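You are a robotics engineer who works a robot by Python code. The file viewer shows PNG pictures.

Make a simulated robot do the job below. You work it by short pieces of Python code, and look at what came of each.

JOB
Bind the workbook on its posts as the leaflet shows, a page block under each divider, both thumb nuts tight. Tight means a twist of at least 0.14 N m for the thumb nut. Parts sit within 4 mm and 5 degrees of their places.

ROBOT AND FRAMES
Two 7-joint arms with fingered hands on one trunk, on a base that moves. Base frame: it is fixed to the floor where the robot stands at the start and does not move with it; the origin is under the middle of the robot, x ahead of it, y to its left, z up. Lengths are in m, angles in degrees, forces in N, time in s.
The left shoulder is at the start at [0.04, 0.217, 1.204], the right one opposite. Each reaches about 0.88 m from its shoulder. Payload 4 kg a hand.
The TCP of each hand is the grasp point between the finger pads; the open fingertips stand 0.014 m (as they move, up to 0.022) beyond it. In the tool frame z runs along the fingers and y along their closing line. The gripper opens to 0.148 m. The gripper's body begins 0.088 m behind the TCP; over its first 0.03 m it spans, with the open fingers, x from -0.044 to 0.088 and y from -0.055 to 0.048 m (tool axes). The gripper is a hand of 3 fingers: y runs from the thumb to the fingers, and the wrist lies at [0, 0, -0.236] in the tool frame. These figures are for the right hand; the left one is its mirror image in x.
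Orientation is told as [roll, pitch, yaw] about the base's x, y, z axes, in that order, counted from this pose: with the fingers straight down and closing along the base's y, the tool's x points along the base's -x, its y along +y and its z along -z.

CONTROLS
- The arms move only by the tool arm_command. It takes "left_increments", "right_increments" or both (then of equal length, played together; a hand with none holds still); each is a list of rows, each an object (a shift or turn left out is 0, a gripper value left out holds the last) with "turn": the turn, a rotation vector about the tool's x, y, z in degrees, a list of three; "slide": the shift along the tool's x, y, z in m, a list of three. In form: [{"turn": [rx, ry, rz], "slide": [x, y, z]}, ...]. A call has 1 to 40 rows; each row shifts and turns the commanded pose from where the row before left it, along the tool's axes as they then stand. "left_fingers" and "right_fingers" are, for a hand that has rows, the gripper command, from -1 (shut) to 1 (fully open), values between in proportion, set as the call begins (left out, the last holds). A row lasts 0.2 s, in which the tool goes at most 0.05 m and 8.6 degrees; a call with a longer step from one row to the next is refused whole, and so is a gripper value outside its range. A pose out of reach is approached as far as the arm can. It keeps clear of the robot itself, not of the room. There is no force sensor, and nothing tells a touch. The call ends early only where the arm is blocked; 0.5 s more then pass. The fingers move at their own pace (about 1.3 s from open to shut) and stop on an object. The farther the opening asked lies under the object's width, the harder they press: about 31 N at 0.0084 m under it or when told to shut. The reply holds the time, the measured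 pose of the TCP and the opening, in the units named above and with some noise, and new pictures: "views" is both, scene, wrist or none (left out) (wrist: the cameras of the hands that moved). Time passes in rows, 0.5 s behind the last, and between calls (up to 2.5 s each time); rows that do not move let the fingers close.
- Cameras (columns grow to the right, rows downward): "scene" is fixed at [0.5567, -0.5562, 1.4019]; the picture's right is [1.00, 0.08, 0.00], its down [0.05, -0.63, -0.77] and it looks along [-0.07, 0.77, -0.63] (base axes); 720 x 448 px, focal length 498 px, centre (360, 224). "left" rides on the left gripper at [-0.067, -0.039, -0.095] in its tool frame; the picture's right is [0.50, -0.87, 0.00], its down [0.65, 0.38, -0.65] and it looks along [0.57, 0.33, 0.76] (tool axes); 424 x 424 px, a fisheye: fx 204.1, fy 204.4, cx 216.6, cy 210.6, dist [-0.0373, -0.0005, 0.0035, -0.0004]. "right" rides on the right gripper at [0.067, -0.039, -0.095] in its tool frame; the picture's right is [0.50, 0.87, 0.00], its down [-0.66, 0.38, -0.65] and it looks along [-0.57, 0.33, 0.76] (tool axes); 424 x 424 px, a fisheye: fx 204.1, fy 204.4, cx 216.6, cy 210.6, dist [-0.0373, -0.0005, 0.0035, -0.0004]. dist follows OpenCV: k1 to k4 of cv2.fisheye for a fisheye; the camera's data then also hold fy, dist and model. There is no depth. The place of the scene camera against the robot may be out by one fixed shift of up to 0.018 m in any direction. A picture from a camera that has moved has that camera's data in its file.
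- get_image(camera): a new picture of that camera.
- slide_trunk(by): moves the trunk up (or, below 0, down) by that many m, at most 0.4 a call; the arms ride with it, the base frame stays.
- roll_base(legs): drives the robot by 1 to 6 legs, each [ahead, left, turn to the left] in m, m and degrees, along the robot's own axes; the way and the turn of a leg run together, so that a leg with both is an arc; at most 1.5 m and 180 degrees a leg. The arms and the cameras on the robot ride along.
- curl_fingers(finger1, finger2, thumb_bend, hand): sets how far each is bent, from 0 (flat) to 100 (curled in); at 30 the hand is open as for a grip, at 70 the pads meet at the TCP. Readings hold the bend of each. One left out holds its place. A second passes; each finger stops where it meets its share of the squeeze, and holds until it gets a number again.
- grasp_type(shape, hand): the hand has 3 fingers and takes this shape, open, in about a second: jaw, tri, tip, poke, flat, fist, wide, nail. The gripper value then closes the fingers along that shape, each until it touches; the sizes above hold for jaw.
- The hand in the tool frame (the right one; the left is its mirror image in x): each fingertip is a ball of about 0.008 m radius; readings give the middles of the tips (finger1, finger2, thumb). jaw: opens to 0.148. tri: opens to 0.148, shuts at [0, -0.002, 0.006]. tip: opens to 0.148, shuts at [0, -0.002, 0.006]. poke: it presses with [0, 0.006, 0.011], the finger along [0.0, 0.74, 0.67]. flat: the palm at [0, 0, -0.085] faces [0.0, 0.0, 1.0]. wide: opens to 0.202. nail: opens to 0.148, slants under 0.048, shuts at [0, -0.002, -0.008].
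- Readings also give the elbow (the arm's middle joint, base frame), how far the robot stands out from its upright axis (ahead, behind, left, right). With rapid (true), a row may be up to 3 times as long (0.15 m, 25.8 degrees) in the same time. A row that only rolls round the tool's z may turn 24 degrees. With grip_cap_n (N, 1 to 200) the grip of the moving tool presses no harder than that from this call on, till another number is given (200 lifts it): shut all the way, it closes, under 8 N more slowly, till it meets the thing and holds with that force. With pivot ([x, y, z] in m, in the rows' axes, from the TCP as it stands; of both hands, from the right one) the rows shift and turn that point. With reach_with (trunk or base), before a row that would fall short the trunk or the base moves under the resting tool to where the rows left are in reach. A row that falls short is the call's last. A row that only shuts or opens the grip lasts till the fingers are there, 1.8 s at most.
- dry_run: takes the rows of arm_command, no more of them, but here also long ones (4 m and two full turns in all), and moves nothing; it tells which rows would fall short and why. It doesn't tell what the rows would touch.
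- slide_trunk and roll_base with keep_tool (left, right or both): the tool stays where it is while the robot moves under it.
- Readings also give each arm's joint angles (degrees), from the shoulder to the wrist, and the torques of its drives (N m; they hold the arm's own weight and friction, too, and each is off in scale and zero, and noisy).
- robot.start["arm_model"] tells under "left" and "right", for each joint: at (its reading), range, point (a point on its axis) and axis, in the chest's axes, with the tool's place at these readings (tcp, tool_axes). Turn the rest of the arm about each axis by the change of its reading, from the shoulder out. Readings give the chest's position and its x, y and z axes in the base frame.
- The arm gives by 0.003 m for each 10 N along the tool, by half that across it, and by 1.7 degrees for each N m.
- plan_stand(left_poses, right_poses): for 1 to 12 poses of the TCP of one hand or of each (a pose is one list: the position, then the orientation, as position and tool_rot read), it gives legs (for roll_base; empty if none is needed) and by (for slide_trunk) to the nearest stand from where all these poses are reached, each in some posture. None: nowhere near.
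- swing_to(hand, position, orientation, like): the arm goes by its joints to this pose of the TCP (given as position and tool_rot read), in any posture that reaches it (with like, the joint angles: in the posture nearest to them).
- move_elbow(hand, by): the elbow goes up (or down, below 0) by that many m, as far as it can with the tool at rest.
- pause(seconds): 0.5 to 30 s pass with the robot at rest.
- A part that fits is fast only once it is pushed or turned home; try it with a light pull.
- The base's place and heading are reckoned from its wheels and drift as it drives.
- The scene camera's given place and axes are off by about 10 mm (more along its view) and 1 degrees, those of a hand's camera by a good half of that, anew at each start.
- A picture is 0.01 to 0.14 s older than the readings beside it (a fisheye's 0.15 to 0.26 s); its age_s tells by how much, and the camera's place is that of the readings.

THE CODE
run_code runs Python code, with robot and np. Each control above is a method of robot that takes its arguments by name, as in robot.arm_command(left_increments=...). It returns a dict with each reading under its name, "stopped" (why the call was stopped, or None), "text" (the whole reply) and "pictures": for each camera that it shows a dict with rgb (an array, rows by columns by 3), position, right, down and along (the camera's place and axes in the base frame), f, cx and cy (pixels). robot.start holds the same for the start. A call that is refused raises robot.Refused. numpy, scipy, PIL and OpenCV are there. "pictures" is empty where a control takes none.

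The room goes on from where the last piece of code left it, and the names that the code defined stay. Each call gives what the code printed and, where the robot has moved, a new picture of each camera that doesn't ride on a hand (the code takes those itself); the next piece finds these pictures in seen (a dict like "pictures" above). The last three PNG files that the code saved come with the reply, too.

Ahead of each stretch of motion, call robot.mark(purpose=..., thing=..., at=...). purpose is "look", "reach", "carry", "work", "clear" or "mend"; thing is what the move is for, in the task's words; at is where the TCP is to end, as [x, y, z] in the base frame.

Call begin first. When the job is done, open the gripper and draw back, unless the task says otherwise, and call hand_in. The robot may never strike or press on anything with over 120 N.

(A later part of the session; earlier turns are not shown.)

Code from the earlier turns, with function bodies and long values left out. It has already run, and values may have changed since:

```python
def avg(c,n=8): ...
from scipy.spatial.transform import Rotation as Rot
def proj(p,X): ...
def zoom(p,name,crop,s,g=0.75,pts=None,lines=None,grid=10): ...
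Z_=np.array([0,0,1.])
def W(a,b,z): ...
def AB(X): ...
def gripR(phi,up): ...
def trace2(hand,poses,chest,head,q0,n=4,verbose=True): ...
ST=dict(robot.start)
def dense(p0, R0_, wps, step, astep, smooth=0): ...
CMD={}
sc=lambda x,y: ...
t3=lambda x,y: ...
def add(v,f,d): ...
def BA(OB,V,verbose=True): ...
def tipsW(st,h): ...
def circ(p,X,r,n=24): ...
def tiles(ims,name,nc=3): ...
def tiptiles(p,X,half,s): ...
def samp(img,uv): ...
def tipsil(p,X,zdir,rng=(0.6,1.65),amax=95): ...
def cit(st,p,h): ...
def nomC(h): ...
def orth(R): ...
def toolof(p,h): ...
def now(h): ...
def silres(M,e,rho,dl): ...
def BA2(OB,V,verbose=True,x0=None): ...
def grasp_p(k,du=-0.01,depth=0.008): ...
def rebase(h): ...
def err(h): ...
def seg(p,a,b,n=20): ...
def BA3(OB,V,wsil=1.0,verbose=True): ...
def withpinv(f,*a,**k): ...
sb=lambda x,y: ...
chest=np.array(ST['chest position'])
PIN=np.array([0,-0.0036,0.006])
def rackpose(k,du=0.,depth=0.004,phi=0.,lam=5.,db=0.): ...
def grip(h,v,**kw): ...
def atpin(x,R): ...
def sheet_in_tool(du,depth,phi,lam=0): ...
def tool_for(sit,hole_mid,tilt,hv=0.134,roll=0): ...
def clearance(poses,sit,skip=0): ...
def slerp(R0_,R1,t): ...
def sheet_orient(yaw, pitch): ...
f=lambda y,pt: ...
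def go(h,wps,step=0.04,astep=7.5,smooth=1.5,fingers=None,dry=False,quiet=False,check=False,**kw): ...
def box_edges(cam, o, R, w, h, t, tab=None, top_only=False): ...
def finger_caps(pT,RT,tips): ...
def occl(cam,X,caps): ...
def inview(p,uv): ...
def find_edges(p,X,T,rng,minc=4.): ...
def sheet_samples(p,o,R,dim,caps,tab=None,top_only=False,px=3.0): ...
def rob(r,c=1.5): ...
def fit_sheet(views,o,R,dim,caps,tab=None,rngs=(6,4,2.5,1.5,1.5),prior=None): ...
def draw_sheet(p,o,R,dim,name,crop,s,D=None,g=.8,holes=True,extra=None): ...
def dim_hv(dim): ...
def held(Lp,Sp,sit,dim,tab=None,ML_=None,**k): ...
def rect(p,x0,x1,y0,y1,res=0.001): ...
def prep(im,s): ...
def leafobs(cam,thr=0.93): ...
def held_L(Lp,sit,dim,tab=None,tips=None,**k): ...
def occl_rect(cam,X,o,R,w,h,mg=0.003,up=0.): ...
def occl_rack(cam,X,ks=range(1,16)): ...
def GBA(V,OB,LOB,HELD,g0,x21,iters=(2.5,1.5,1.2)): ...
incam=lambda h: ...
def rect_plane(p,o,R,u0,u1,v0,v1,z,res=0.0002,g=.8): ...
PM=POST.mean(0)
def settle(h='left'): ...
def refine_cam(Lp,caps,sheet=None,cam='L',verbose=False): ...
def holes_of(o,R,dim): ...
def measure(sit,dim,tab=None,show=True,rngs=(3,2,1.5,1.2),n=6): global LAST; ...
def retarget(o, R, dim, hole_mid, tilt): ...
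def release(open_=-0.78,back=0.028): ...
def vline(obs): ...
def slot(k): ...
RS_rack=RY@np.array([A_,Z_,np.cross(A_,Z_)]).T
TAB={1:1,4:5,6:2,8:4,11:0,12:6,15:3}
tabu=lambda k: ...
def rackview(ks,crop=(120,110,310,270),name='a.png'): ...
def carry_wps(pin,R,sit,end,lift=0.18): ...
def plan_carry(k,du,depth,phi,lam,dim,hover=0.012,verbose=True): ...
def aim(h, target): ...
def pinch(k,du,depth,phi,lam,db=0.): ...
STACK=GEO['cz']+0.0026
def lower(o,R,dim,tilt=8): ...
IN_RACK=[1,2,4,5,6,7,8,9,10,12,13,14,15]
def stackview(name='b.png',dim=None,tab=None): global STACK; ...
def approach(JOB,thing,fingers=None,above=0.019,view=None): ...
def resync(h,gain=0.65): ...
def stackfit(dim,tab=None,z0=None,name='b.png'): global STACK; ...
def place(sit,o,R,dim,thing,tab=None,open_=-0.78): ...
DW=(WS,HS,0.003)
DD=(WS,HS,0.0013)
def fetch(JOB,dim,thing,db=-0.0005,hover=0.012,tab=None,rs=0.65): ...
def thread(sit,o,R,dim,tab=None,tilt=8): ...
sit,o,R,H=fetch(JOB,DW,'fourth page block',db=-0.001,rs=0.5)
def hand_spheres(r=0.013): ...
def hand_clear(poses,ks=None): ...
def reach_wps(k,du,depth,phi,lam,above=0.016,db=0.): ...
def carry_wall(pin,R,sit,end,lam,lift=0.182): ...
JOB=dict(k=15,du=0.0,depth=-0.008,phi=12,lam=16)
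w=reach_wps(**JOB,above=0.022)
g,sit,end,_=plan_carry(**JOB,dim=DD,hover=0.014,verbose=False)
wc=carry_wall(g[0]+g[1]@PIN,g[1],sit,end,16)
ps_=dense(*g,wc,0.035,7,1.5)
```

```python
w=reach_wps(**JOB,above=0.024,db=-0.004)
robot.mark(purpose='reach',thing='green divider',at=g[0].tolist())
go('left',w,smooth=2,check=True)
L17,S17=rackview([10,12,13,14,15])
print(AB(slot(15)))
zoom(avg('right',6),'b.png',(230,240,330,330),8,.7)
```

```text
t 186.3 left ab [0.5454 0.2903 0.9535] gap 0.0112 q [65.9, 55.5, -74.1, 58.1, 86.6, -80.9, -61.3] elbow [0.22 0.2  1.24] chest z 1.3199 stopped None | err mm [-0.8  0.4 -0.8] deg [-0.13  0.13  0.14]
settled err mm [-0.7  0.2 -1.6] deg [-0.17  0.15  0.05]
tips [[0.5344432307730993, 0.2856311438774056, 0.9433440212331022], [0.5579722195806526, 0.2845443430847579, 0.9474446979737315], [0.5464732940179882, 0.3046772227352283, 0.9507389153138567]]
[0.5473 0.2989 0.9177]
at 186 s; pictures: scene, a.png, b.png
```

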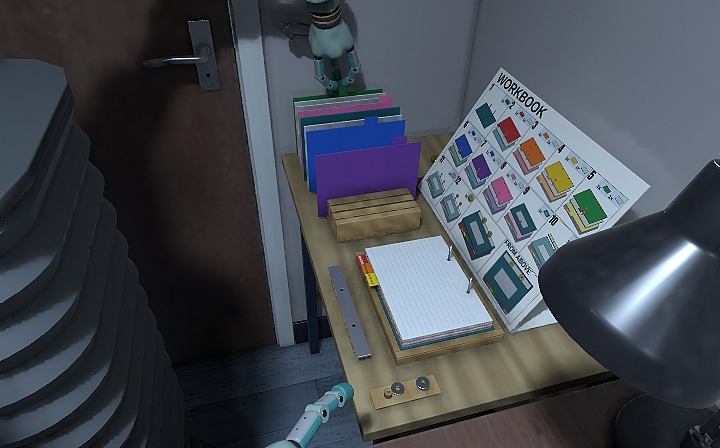

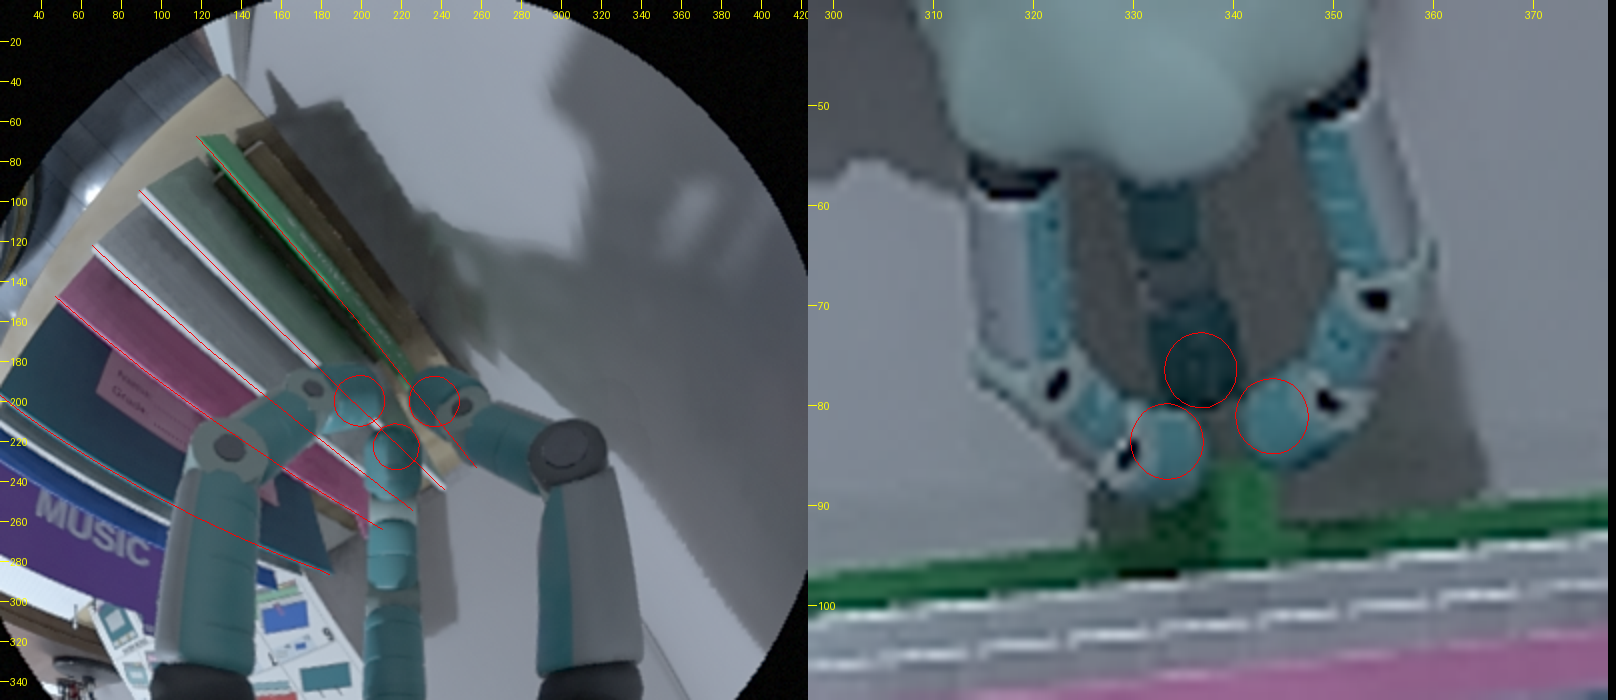

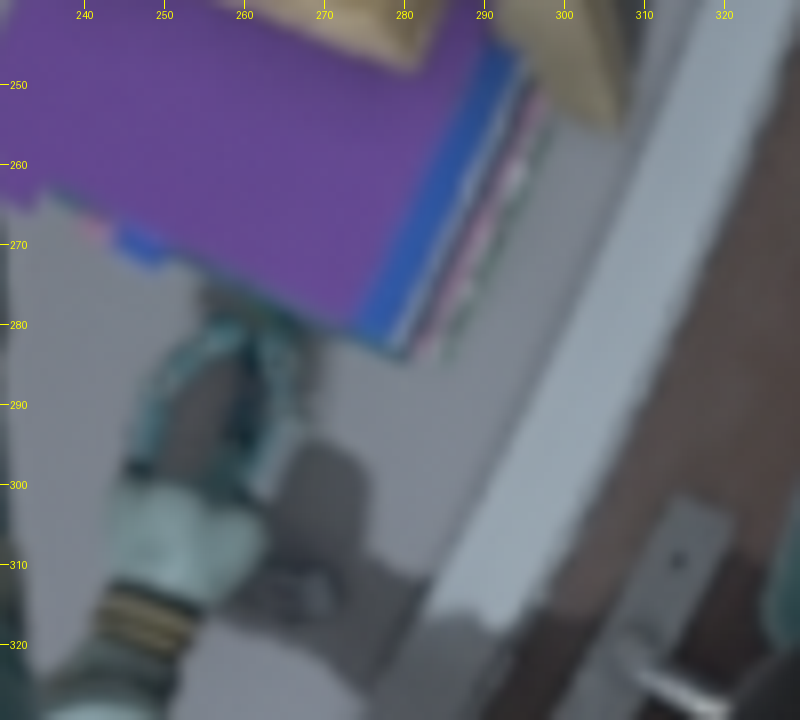

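```python
def take(JOB,thing,db=-0.001,rs=0.5):
    resync('left',rs)
    t=rackpose(**JOB,db=db)
    go('left',[(t[0]+Z_*0.014,t[1]),t],step=0.005,astep=3,smooth=1)
    grip('left',-1)
    tp=np.array(ST['left_fingertips']); gap=tp[:2,1].mean()-tp[2,1]
    assert 0.0085<gap<0.017,'unexpected opening'
    IN_RACK.remove(JOB['k'])
def inhand(sit,dim,tab=None,angles=(0,-4,-8,-12,-16,4)):
    S=avg('scene',6); L=avg('left',6); best=None
    for a in angles:
        dR=Rot.from_euler('x',a,degrees=True).as_matrix(); Rts=sit[1]@dR; o=PIN+Rts@(sit[1].T@(sit[0]-PIN))
        s=held(L,S,(o,Rts),dim,tab=tab,rngs=(6,4,2.5,1.5)); sc_=sum(i[0]*i[2] for i in s[4])
        if best is None or sc_>best[0]: best=(sc_,s)
    s=best[1]; print('in hand',(s[0][0]*1000).round(1),np.degrees(Rot.from_matrix(sit[1].T@s[0][1]).as_rotvec()).round(1),s[4])
    st_,o,R,D,info,ps,pc=s; c=proj(ps,o).astype(int)
    tiles([draw_sheet(ps,o,R,dim,None,(c[0]-75,max(c[1]-25,0),c[0]+75,max(c[1]-25,0)+125),5),draw_sheet(pc,o,R,dim,None,(80,50,340,300),3)],'a.png',2)
    return s[0]
take(JOB,'green divider')
p,R=CMD['left']; wc=carry_wall(p+R@PIN,R,sit,end,16)
robot.mark(purpose='carry',thing='green divider onto the posts',at=end[0].tolist())
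go('left',wc[:3],step=0.03,smooth=1.5,check=True)
sit=inhand(sit,DD,0.0)
```

```text
t 187.9 left ab [0.5461 0.2925 0.9315] gap 0.0112 q [63.9, 53.8, -73.9, 54.4, 85.3, -77.4, -63.8] elbow [0.22 0.2  1.23] chest z 1.3199 stopped None | err mm [-0.  -0.4  1.2] deg [-0.13  0.13  0.24]
t 189.0 left ab [0.5463 0.2922 0.931 ] gap 0.0006 q [63.8, 53.8, -73.8, 54.4, 85.4, -77.3, -63.9] elbow [0.22 0.2  1.23] chest z 1.3199 stopped None | err mm [ 0.2 -0.7  0.7] deg [-0.23  0.14  0.12]
   tips [[-0.0038, 0.0041, 0.0046], [0.0055, 0.0044, 0.0051], [0.0004, -0.0088, 0.0065]] [71.0, 71.0, 69.0] tq [14.83, 8.12, 7.45, 1.57, -0.54, 0.08, -0.06]
t 192.0 left ab [0.5438 0.2805 1.1122] gap 0.0013 q [82.8, 59.8, -73.6, 67.6, 99.4, -106.4, -51.1] elbow [0.22 0.22 1.3 ] chest z 1.3178 stopped None | err mm [-2.3 -0.3 -0.1] deg [-0.13  0.13  0.14]
in hand [-1.3 -0.7 16.8] [-0.2  4.4  0.1] [(94, 0.26, 0.97), (94, 0.22, 0.83)]
at 192 s; pictures: scene, a.png
```

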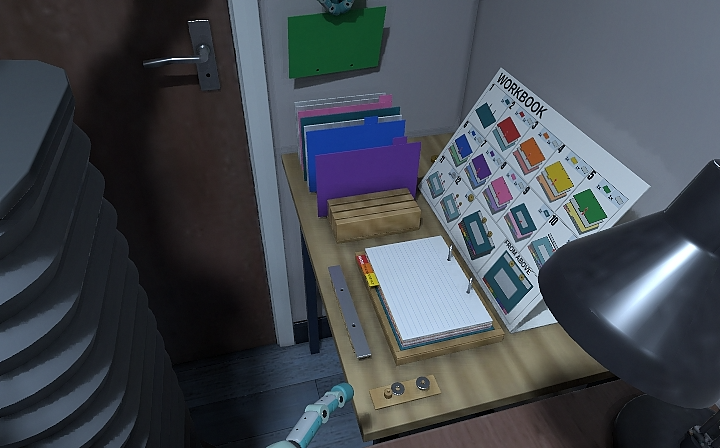

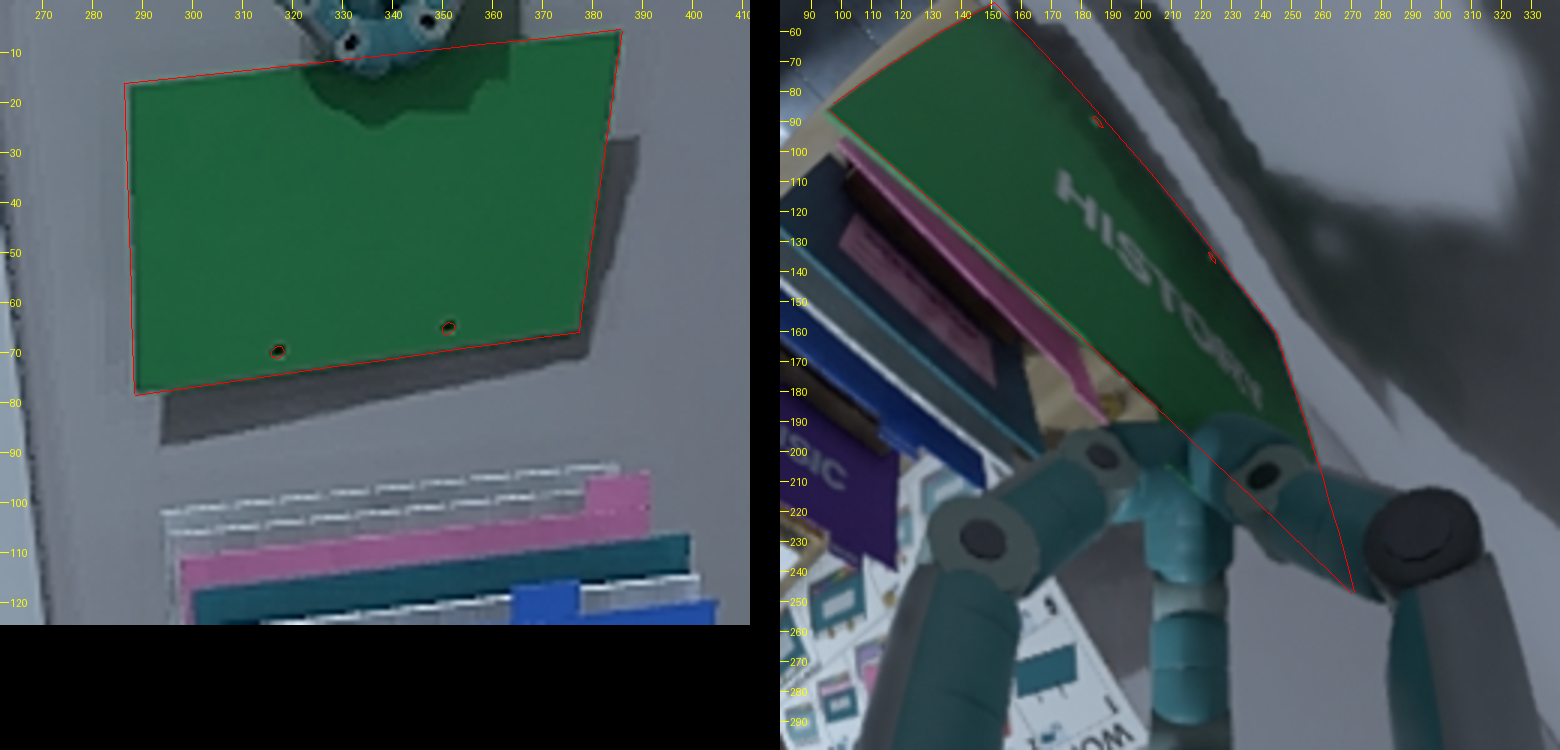

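```python
def finish_carry(wc,sit,dim,tab,hover=0.016):
    end=tool_for(sit,PM+Z_*hover,8,hv=dim[1]-dim_hv(dim))
    w2=wc[3:-2]+[(end[0]+W(-.003,0,.03),end[1]),(end[0],end[1],0.015)]
    for st_,as_ in[(0.035,7),(0.03,6),(0.04,7.5)]:
        if go('left',w2,step=st_,astep=as_,smooth=2,dry=True): break
    else: raise RuntimeError('no carry found')
    go('left',w2,step=st_,astep=as_,smooth=2)
    return measure(sit,dim,tab,rngs=(8,5,3,2,1.5,1.2))
sit,o,R,H=finish_carry(wc,sit,DD,0.0)
```

```text
26 every row is in reach
t 198.4 left ab [ 0.49   -0.2024  0.8695] gap 0.0013 q [33.1, 30.4, -92.6, 92.9, -36.0, -75.3, -48.3] elbow [0.18 0.08 1.04] chest z 1.3192 stopped None | err mm [ 0.9 -2.1  0.4] deg [-0.2   0.07 -0.1 ]
  cam fix 5 18 [-1.  -1.1  0.5] [-1.6 -0.7 -3.2]
  holes-tips mm [[-2.0, -0.7, 13.2], [-1.2, -0.7, 14.5]] fit [(109, 0.16, 1.0), (92, 0.17, 0.97)] tilt 10.0 in hand [ 0.5 -3.  14.4]
  scene-only px diff [[-0.16, -0.2], [-0.36, -0.33]] [(109, 0.14, 0.99)]
at 198 s; pictures: scene, a.png
```

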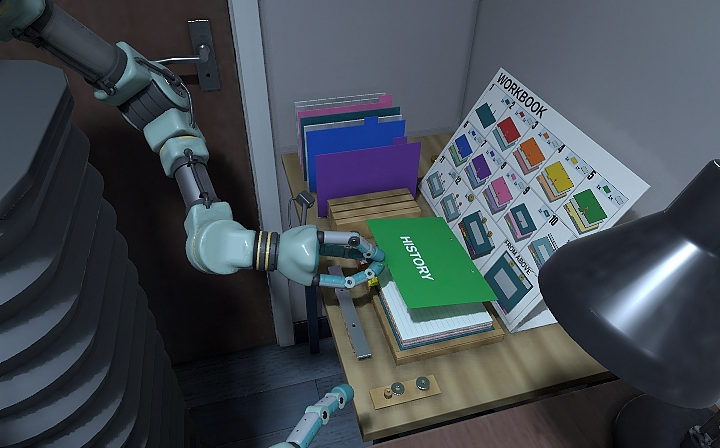

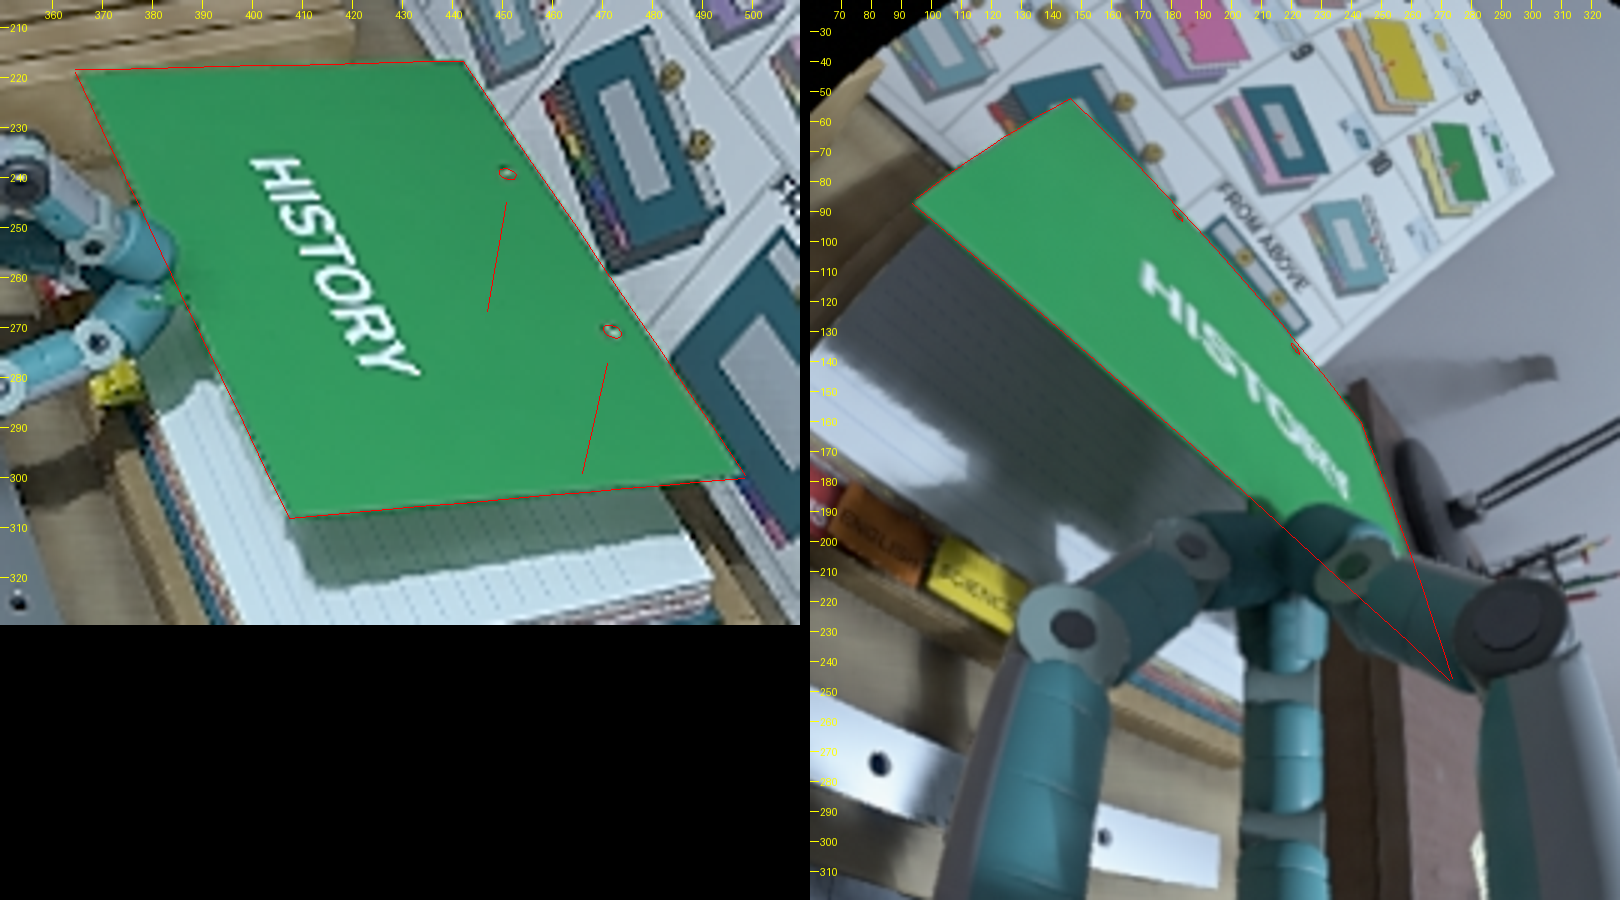

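```python
place(sit,o,R,DD,'green divider',0.0,open_=-0.85)
print(STACK)
```

```text
cam fix 5 15 [ 0.3 -0.8  0.1] [-0.5  0.4 -0.5]
  holes-tips mm [[-0.5, 1.4, 4.7], [-0.4, 1.3, 4.7]] fit [(111, 0.18, 1.0), (95, 0.16, 0.99)] tilt 7.8 in hand [-0.4 -2.2 16.2]
  scene-only px diff [[-0.07, 0.09], [-0.27, -0.03]] [(111, 0.08, 1.0)]
  cam fix 5 15 [-0.4  0.5  0.2] [ 1.3  0.3 -0.6]
  holes-tips mm [[-0.2, 0.2, -7.8], [-0.1, 0.1, -8.3]] fit [(111, 0.14, 0.98), (93, 0.08, 0.99)] tilt 7.6 in hand [-1.3 -2.  14.9]
  scene-only px diff [[-0.07, 0.0], [-0.18, -0.1]] [(110, 0.07, 1.0)]
  turn in grip [ 0.2  -0.32 -0.07]
t 202.4 left ab [ 0.4905 -0.1995  0.8242] gap 0.0013 q [30.8, 26.4, -93.8, 80.1, -44.3, -73.1, -39.8] elbow [0.18 0.05 1.03] chest z 1.3192 stopped None | err mm [-0.4  0.1  0.6] deg [-0.02 -0.02 -0.09]
t 205.2 left ab [ 0.4511 -0.1924  0.8516] gap 0.0118 q [28.6, 31.5, -93.9, 92.6, -41.5, -78.6, -44.7] elbow [0.16 0.08 1.03] chest z 1.3196 stopped None | err mm [-0.9 -1.   0.9] deg [-0.02 -0.02  0.01]
  top sheet: height over back cover mm 20.2 tilt/roll/turn deg [ 0.02 -0.03  0.5 ] holes [[0.5, 0.8], [-0.2, 0.6]]
0.7997986687556405
at 205 s; pictures: scene, a.png, b.png
```

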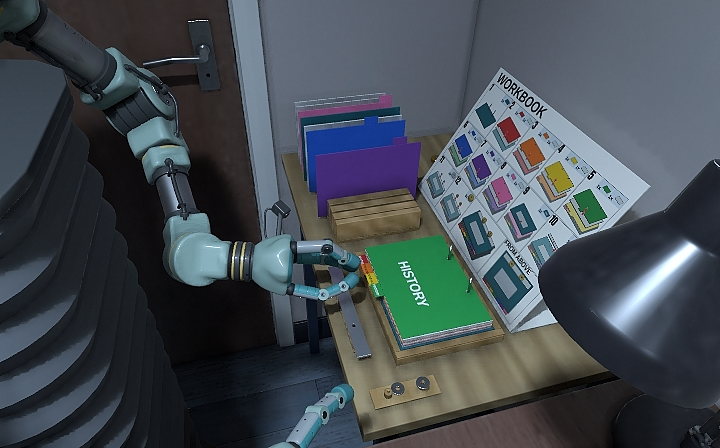

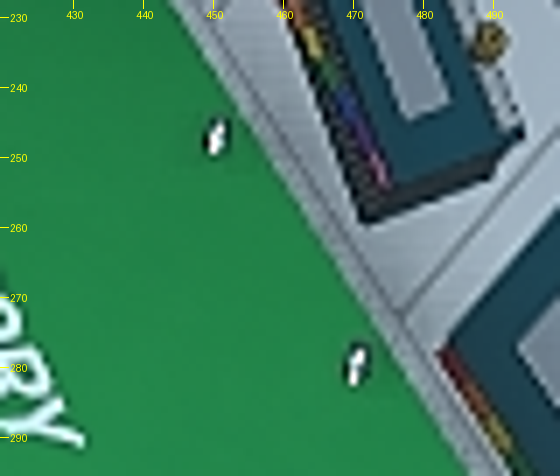

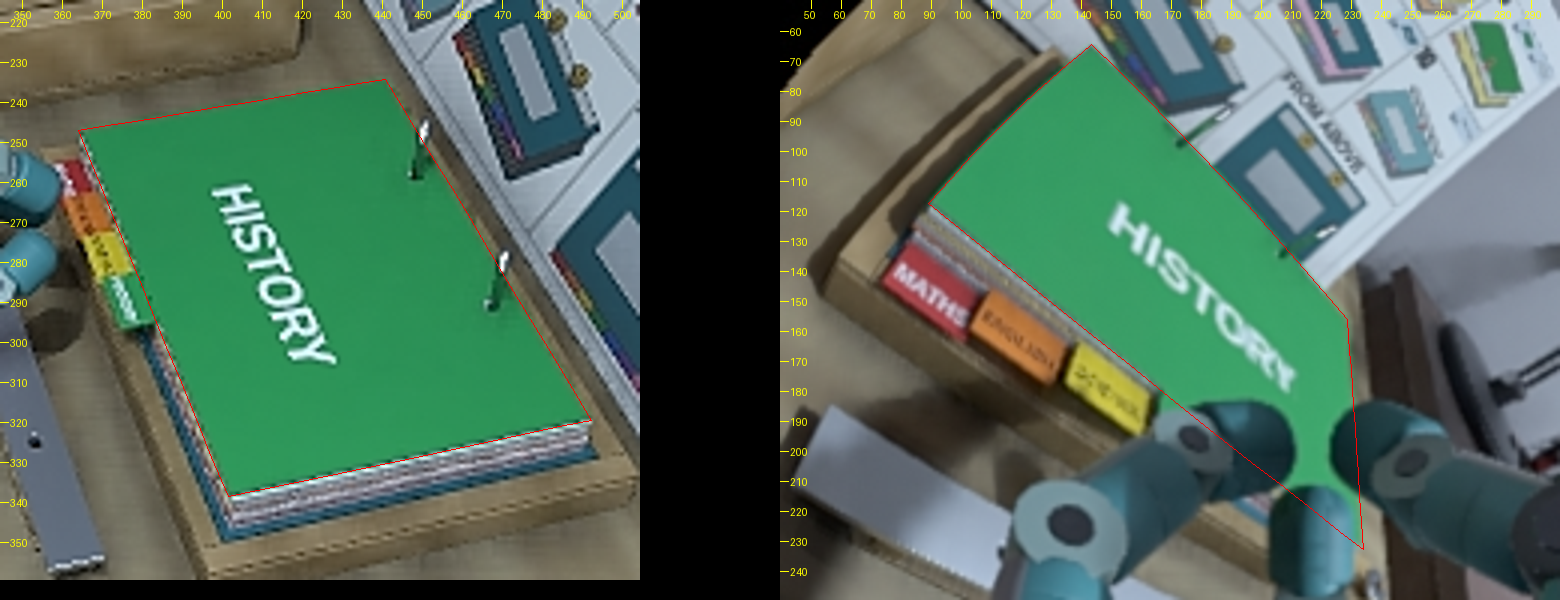

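```python
import inspect, os
for k in IN_RACK: print(k,AB(slot(k)).round(4), tabu(k) if k in TAB else None)
for lam in (0,4,6,8,10,12):
  for phi in (0,8):
    print(lam,phi,hand_clear([rackpose(14,0,0.006,phi,lam)],ks=[4,8,9,10,12,13]).round(4))
```

```text
4 [0.5502 0.0528 0.9177] 0.059800000000000006
8 [0.5492 0.1423 0.9177] 0.029900000000000003
9 [0.5489 0.1647 0.9177] None
10 [0.5486 0.187  0.9177] None
12 [0.5481 0.2318 0.9177] 0.0897
13 [0.5478 0.2542 0.9177] None
14 [0.5475 0.2766 0.9177] None
0 0 [[-0.0012  0.0045]]
0 8 [[-0.0017  0.0049]]
4 0 [[-0.002   0.0195]]
4 8 [[-0.0033  0.0195]]
6 0 [[-0.0024  0.0213]]
6 8 [[-0.0041  0.0213]]
8 0 [[-0.0028  0.0231]]
8 8 [[-0.0049  0.0232]]
10 0 [[-0.0031  0.025 ]]
10 8 [[-0.0057  0.025 ]]
12 0 [[-0.0033  0.027 ]]
12 8 [[-0.0065  0.027 ]]
at 205 s; pictures: none, as the robot has not moved
```

```python
print(np.array(ST['left_fingertips']).round(4))
for lam in (-6,-3,0,2,4):
  for depth in (0.004,0.005,0.006):
    print(lam,depth,[hand_clear([rackpose(14,0,depth,0,lam,db)],ks=[4,8,9,10,12,13]).round(4).tolist() for db in(0,0.001)])
print(JOB)
```

```text
[[-0.0108  0.0068  0.0058]
 [ 0.0109  0.0075  0.0065]
 [-0.0001 -0.0122  0.0064]]
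-6 0.004 [[[0.0014, -0.0208]], [[0.0022, -0.0218]]]
-6 0.005 [[[0.0009, -0.0208]], [[0.0017, -0.0218]]]
-6 0.006 [[[0.0004, -0.0208]], [[0.0013, -0.0218]]]
-3 0.004 [[[0.0006, -0.0081]], [[0.0014, -0.0091]]]
-3 0.005 [[[0.0, -0.0081]], [[0.0009, -0.0091]]]
-3 0.006 [[[-0.0004, -0.0081]], [[0.0005, -0.0091]]]
0 0.004 [[[-0.0003, 0.0045]], [[0.0006, 0.0035]]]
0 0.005 [[[-0.0008, 0.0045]], [[0.0001, 0.0035]]]
0 0.006 [[[-0.0012, 0.0045]], [[-0.0002, 0.0035]]]
2 0.004 [[[-0.0008, 0.013]], [[0.0001, 0.012]]]
2 0.005 [[[-0.0013, 0.013]], [[-0.0003, 0.012]]]
2 0.006 [[[-0.0016, 0.013]], [[-0.0007, 0.012]]]
4 0.004 [[[-0.0013, 0.0195]], [[-0.0004, 0.0185]]]
4 0.005 [[[-0.0017, 0.0195]], [[-0.0008, 0.0185]]]
4 0.006 [[[-0.002, 0.0195]], [[-0.0011, 0.0185]]]
{'k': 15, 'du': 0.0, 'depth': -0.008, 'phi': 12, 'lam': 16}
at 205 s; pictures: none, as the robot has not moved
```

```python
JOB=dict(k=14,du=0.0,depth=0.0055,phi=0,lam=4)
w=reach_wps(**JOB,above=0.019)
c=hand_clear(dense(*CMD['left'],w,0.04,7.5,2)); print(c.round(3).T)
L,S=approach(JOB,'page block',above=0.019,view=[12,13,14])
```

```text
[[0.149 0.143 0.14  0.143 0.131 0.104 0.081 0.06  0.051 0.055 0.06  0.056 0.047 0.039 0.04  0.038 0.044 0.04  0.033 0.023 0.014 0.009 0.007]
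 [0.418 0.413 0.405 0.395 0.386 0.354 0.319 0.284 0.249 0.218 0.192 0.171 0.149 0.128 0.106 0.085 0.064 0.048 0.039 0.034 0.027 0.022 0.019]]
clear rack/wall 0.023 0.007 0.019
23 left hand would fall short: row 22 (row 22: the arm is stretched; short by 0.008 m and 2.0 degrees; the last pose is in reach with the trunk moved by -0.05 m; with reach_with the robot looks for a place from which the rows are in reach)
Traceback (most recent call last):
  File "code87", line 4, in <module>
    L,S=approach(JOB,'page block',above=0.019,view=[12,13,14])
        ~~~~~~~~^^^^^^^^^^^^^^^^^^^^^^^^^^^^^^^^^^^^^^^^^^^^^^
  File "code69", line 6, in approach
    go('left',w,smooth=2,fingers=fingers,check=True)
    ~~^^^^^^^^^^^^^^^^^^^^^^^^^^^^^^^^^^^^^^^^^^^^^^
  File "code43", line 10, in go
    if not ok: raise RuntimeError('dry run fails')
               ^^^^^^^^^^^^^^^^^^^^^^^^^^^^^^^^^^^
RuntimeError: dry run fails
at 205 s; pictures: scene
```

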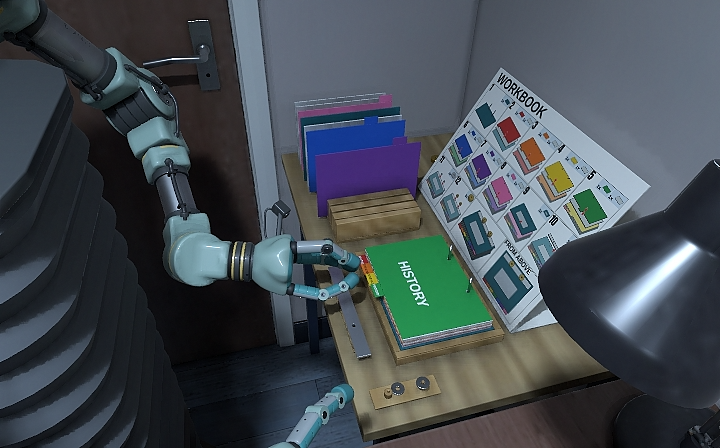

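```python
for phi,lam in [(4,4),(6,4),(8,4),(10,4),(6,6),(8,6)]:
    J=dict(k=14,du=0.0,depth=0.0055,phi=phi,lam=lam)
    w=reach_wps(**J,above=0.019)+[rackpose(**J)+(0.01,)]
    print(phi,lam,hand_clear([rackpose(**J)],ks=[12,13]).round(4),go('left',w,smooth=2,dry=True))
```

```text
25 every row is in reach
4 4 [[-0.0021  0.0195]] True
25 every row is in reach
6 4 [[-0.0022  0.0195]] True
25 every row is in reach
8 4 [[-0.0028  0.0195]] True
25 every row is in reach
10 4 [[-0.0037  0.0195]] True
25 every row is in reach
6 6 [[-0.0027  0.0213]] True
25 every row is in reach
8 6 [[-0.0036  0.0213]] True
at 205 s; pictures: scene
```

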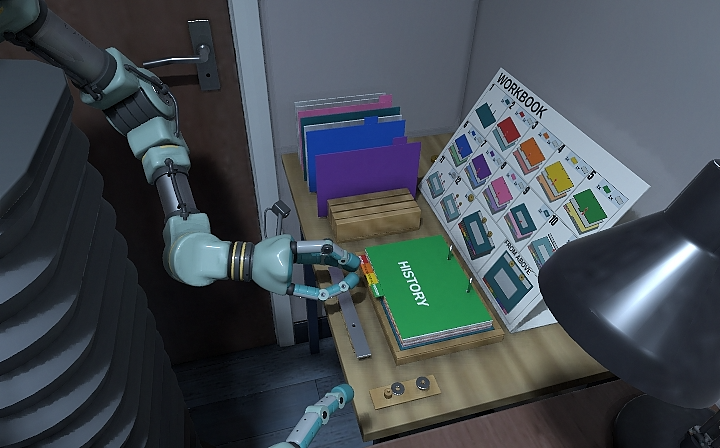

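```python
JOB=dict(k=14,du=0.0,depth=0.0055,phi=6,lam=4)
L,S=approach(JOB,'page block',above=0.019,view=[12,13,14])
```

```text
clear rack/wall 0.021 0.006 0.02
t 211.0 left ab [0.5485 0.2719 0.9362] gap 0.0119 q [64.1, 46.6, -58.9, 37.2, 94.6, -90.5, -75.1] elbow [0.26 0.16 1.22] chest z 1.3213 stopped None | err mm [ 1.5 -0.6 -0.7] deg [-0.02 -0.31 -0.07]
settled err mm [ 0.3 -0.7  0.5] deg [-0.18 -0.3   0.  ]
tips [[0.5356920581774275, 0.2650599582527132, 0.9294574666202946], [0.5601837648011199, 0.2655101072180546, 0.9317734270189171], [0.5476982098641657, 0.2855348111573111, 0.9327745014724049]]
at 211 s; pictures: scene, a.png
```

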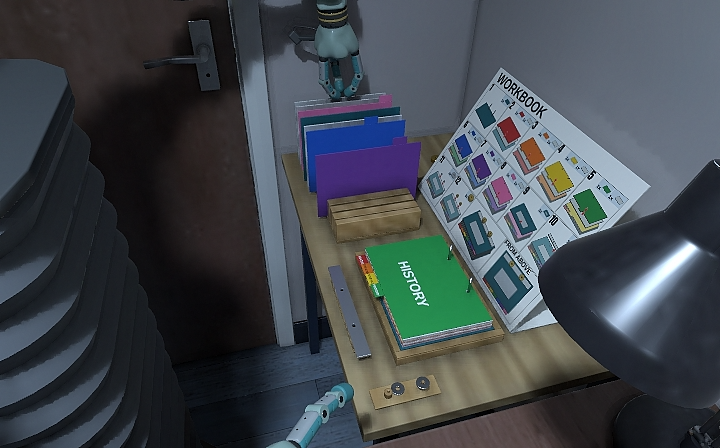

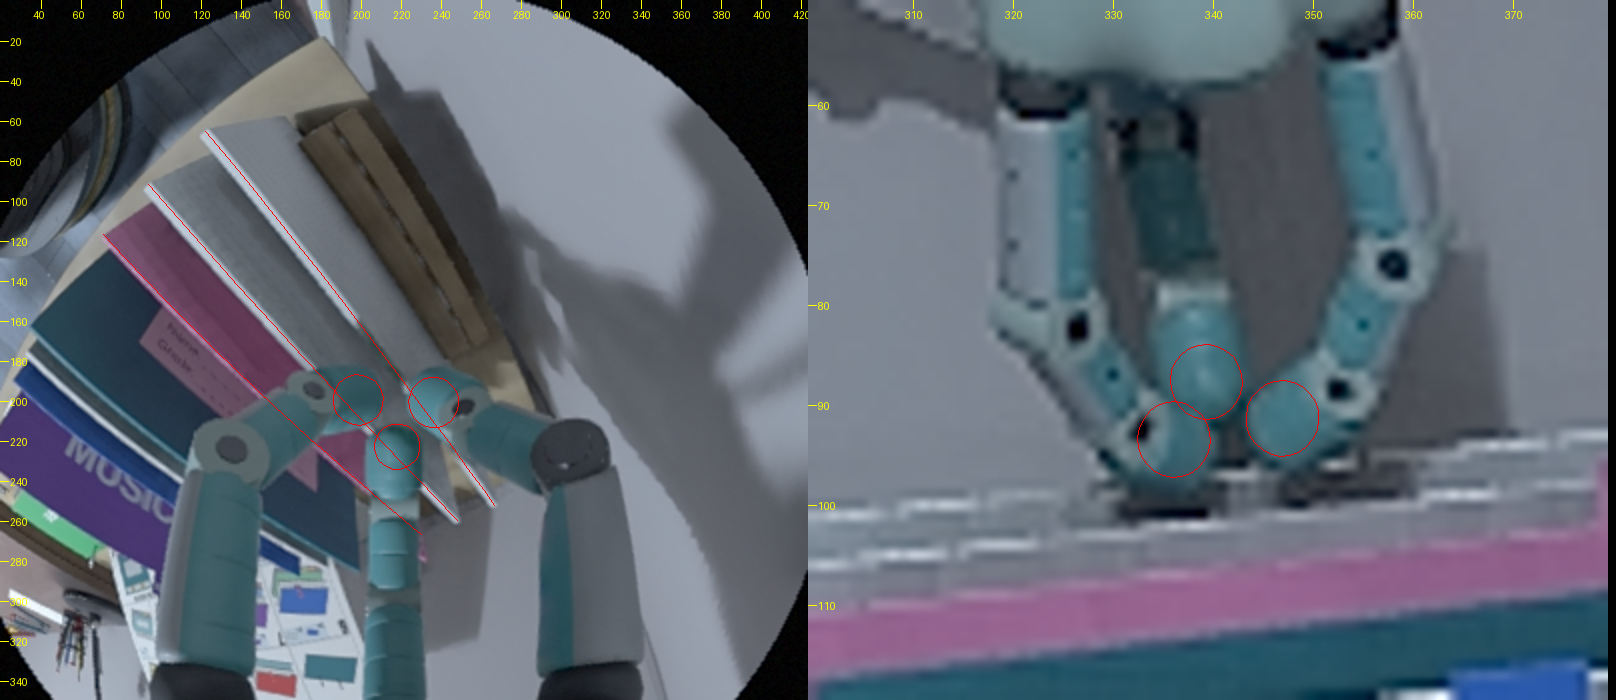

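```python
def carry_lean(pin,R,sit,end,lam,lift=0.182):
    o,Rts=sit; pe,Re=end; tb=AB(pin); eb=AB(pe+Re@PIN); zt=tb[2]+lift
    f=lambda y,pt:sheet_orient(y,pt)@Rts.T
    L=tb[1]-eb[1]; bb=lambda t:tb[1]-L*t; aa=lambda t:tb[0]+(eb[0]-tb[0])*t
    return [atpin(pin+Z_*0.008,R)+(0.008,),atpin(pin+Z_*0.034,R)+(0.014,),atpin(W(tb[0],tb[1]-.005,zt),R),
            atpin(W(aa(.1),bb(.12),zt+.006),f(-20,lam+6)),
            atpin(W(aa(.25),bb(.31),zt-.002),f(-53,28)),
            atpin(W(aa(.5),bb(.60),zt-.031),f(-80,53)),
            atpin(W(aa(.9)-.008,bb(.96),1.0),f(-88,71)),atpin(W(eb[0]-.003,eb[1],eb[2]+.03),Re),(pe,Re,0.015)]
g,sit,end,wc=plan_carry(**JOB,dim=DW,verbose=False)
w=carry_lean(g[0]+g[1]@PIN,g[1],sit,end,4)
P=dense(*g,w,0.035,7,1.5)
print(clearance(P,sit).round(3).T[[0,1,3]]); print(hand_clear(P,ks=[13]).round(3).T[1])
w0=[g+(0.03,)]+w
print(go('left',w0,step=0.035,astep=7,smooth=1.5,dry=True))
```

```text
[[ 0.     0.     0.     0.     0.     0.     0.     0.01   0.018  0.02   0.022  0.022  0.022  0.023  0.025  0.028  0.029  0.028  0.03   0.033  0.037
   0.038  0.034  0.029  0.024  0.021  0.038  0.049  0.057  0.063  0.066  0.066  0.066]
 [ 0.029  0.034  0.04   0.051  0.067  0.084  0.101  0.114  0.119  0.12   0.122  0.121  0.121  0.12   0.121  0.121  0.12   0.119  0.119  0.119  0.121
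   0.122  0.122  0.121  0.121  0.122  0.12   0.11   0.096  0.083  0.073  0.066  0.063]
 [ 0.287  0.287  0.287  0.286  0.285  0.284  0.283  0.279  0.279  0.278  0.276  0.275  0.273  0.268  0.263  0.254  0.238  0.215  0.19   0.163  0.134
   0.102  0.068  0.034 -0.001 -0.036 -0.066 -0.079 -0.087 -0.093 -0.096 -0.096 -0.096]]
[0.02  0.02  0.02  0.02  0.021 0.022 0.023 0.029 0.041 0.053 0.066 0.08  0.095 0.109 0.124 0.139 0.16  0.183 0.207 0.23  0.253 0.279 0.309 0.339
 0.37  0.4   0.426 0.437 0.442 0.435 0.437 0.448 0.448]
34 every row is in reach
True
at 211 s; pictures: scene
```

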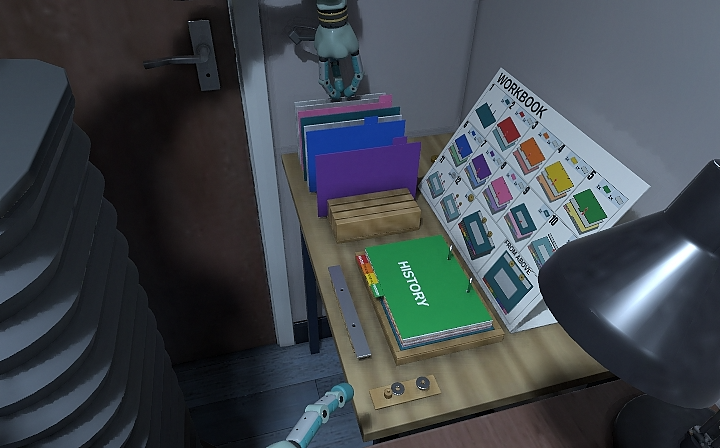

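```python
def fetch2(JOB,dim,thing,db=-0.001,hover=0.012,tab=None,rs=0.5,lean=None):
    take(JOB,thing,db,rs)
    g,sit,end,wc=plan_carry(**JOB,dim=dim,hover=hover,verbose=False)
    p,R=CMD['left']; w=carry_lean(p+R@PIN,R,sit,end,lean) if lean is not None else carry_wps(p+R@PIN,R,sit,end)
    robot.mark(purpose='carry',thing=thing+' onto the posts',at=end[0].tolist())
    for st_,as_ in[(0.035,7),(0.03,6),(0.04,7.5)]:
        if go('left',w,step=st_,astep=as_,smooth=1.5,dry=True): break
    else: raise RuntimeError('no carry found')
    go('left',w,step=st_,astep=as_,smooth=1.5)
    return measure(sit,dim,tab,rngs=(7,5,3,2,1.5,1.2))
sit,o,R,H=fetch2(JOB,DW,'page block',lean=4)
```

```text
t 212.3 left ab [0.5467 0.2708 0.9191] gap 0.012 q [63.1, 45.0, -58.6, 34.0, 93.5, -87.8, -77.8] elbow [0.26 0.16 1.21] chest z 1.3213 stopped None | err mm [-0.3 -0.8  1.2] deg [-0.02 -0.21 -0.07]
t 213.2 left ab [0.5464 0.2699 0.9183] gap 0.0046 q [63.0, 44.9, -58.6, 33.9, 93.4, -87.6, -77.8] elbow [0.26 0.16 1.21] chest z 1.3212 stopped None | err mm [-0.6 -1.6  0.4] deg [-0.02 -0.21 -0.07]
   tips [[-0.0057, 0.0024, 0.0051], [0.0069, 0.0032, 0.0054], [0.0001, -0.0115, 0.0055]] [71.0, 71.0, 67.0] tq [16.12, 7.38, 5.52, 2.65, -0.28, 0.32, -0.07]
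33 every row is in reach
t 221.3 left ab [ 0.5049 -0.201   0.862 ] gap 0.0053 q [29.8, 25.9, -86.9, 87.5, -35.7, -77.6, -45.9] elbow [0.18 0.05 1.03] chest z 1.3204 stopped None | err mm [-0.1  0.1  1.1] deg [ 0.14  0.03 -0.18]
  cam fix 6 16 [ 0.3 -0.3 -0.4] [-3.7  4.1 -0.3]
  holes-tips mm [[-0.9, -0.1, 10.8], [-0.5, -0.2, 10.6]] fit [(105, 0.23, 0.97), (109, 0.12, 0.97)] tilt 8.9 in hand [ 1.7 -2.8  2. ]
  scene-only px diff [[-0.05, -0.24], [-0.28, -0.19]] [(105, 0.12, 1.0)]
at 221 s; pictures: scene, a.png
```

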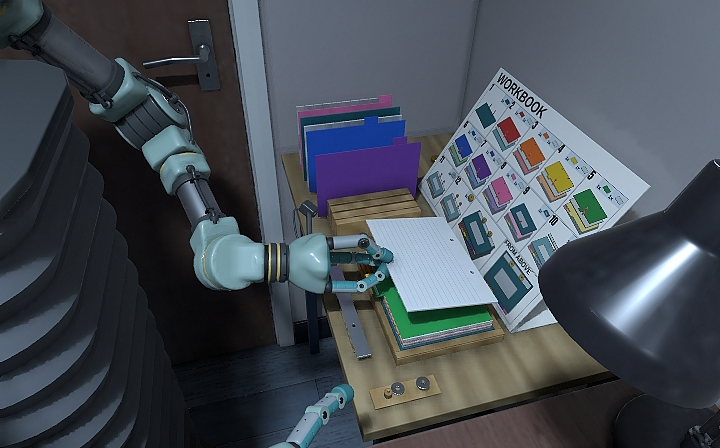

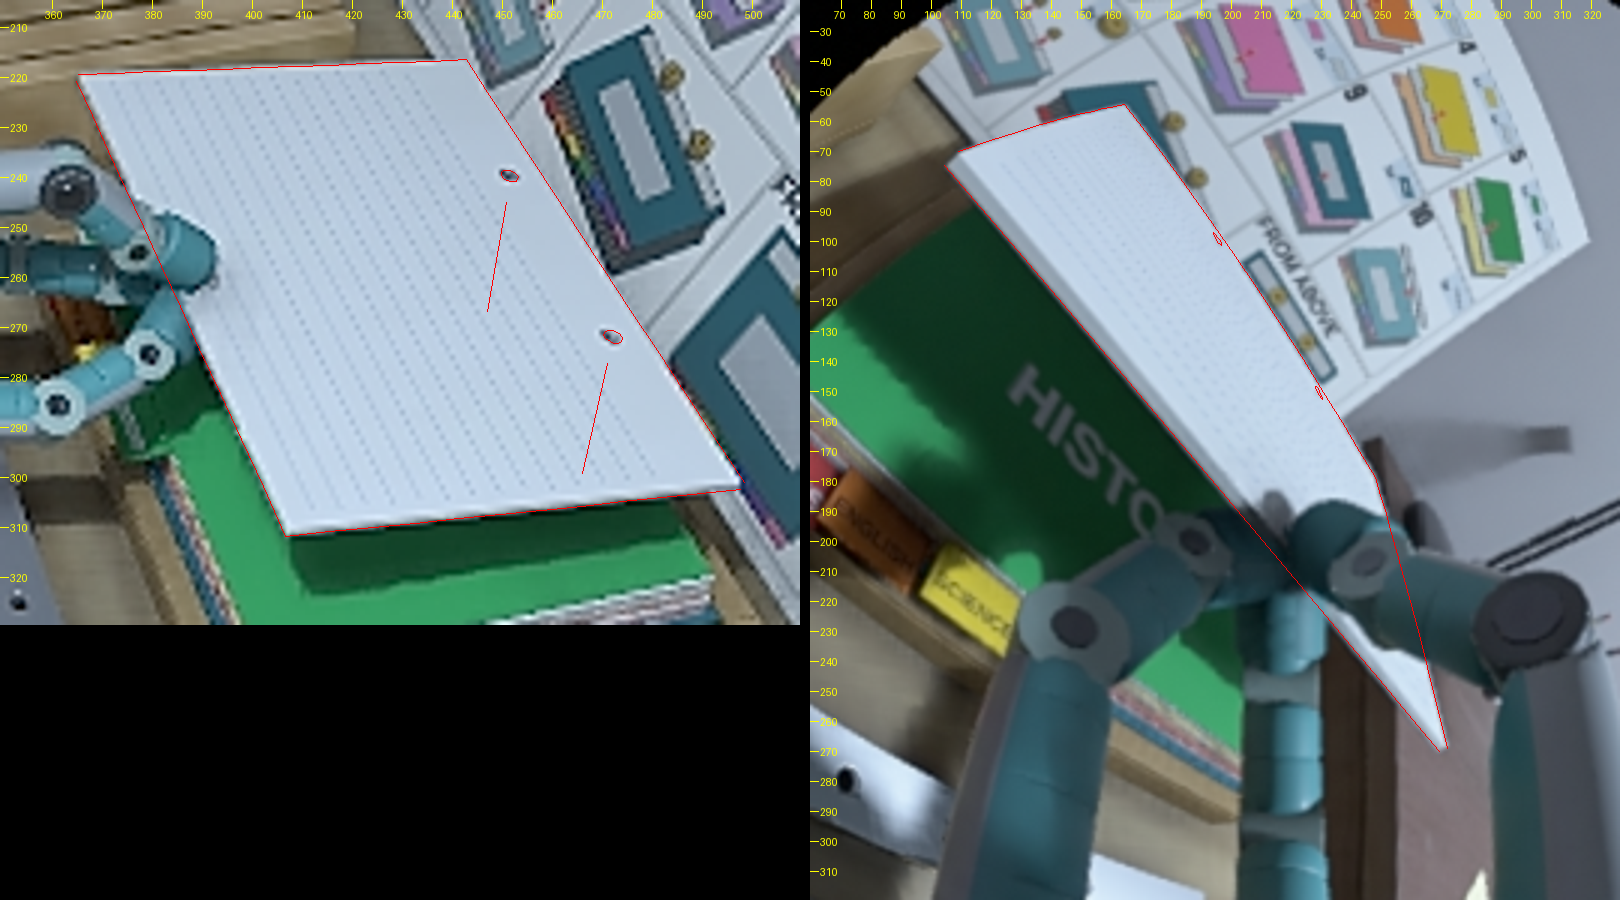

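```python
place(sit,o,R,DW,'page block',None,open_=-0.84)
JOB=dict(k=8,du=tabu(8),depth=-0.007,phi=0,lam=3)
print(hand_clear([rackpose(**JOB)],ks=[4,9,10,12,13]))
L,S=approach(JOB,'blue divider',above=0.022,view=[8,9,10])
```

```text
cam fix 6 15 [ 0.3 -0.1  0.7] [-0.5 -2.9 -0.9]
  holes-tips mm [[-0.8, 0.3, -7.5], [-0.8, 0.1, -7.7]] fit [(106, 0.2, 0.84), (109, 0.09, 0.97)] tilt 8.0 in hand [ 2.  -4.7  0.8]
  scene-only px diff [[0.12, 0.22], [-0.08, 0.14]] [(106, 0.09, 1.0)]
  turn in grip [ 0.4  -0.21  0.32]
t 224.3 left ab [ 0.5055 -0.1996  0.8223] gap 0.0053 q [28.3, 22.3, -87.8, 76.3, -42.0, -75.1, -38.1] elbow [0.17 0.03 1.02] chest z 1.3205 stopped None | err mm [-0.7  0.8  1.3] deg [0.26 0.21 0.1 ]
t 226.9 left ab [ 0.465  -0.196   0.8495] gap 0.0107 q [25.7, 27.2, -87.9, 89.5, -38.9, -81.4, -43.1] elbow [0.15 0.06 1.02] chest z 1.32 stopped None | err mm [-1.7  0.5  1.6] deg [0.25 0.11 0.1 ]
  top sheet: height over back cover mm 23.6 tilt/roll/turn deg [ 0.16 -0.1   0.29] holes [[0.6, 0.7], [0.2, 0.5]]
[[0.006  0.1511]]
clear rack/wall 0.032 0.007 0.151
t 231.8 left ab [0.5801 0.1397 0.9535] gap 0.0108 q [60.4, 31.2, -33.1, 43.9, 80.5, -117.7, -52.6] elbow [0.3  0.09 1.19] chest z 1.3208 stopped None | err mm [1. 1. 1.] deg [-0.1  -0.    0.01]
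settled err mm [ 0.1  0.2 -0.2] deg [-0.03  0.05  0.01]
tips [[0.5675659801686616, 0.132166441648826, 0.9463210039975631], [0.5915688818594318, 0.13206226921554198, 0.9461800837103057], [0.5794166050457324, 0.15290944302219328, 0.9468783046771173]]
at 232 s; pictures: scene, b.png, a.png
```

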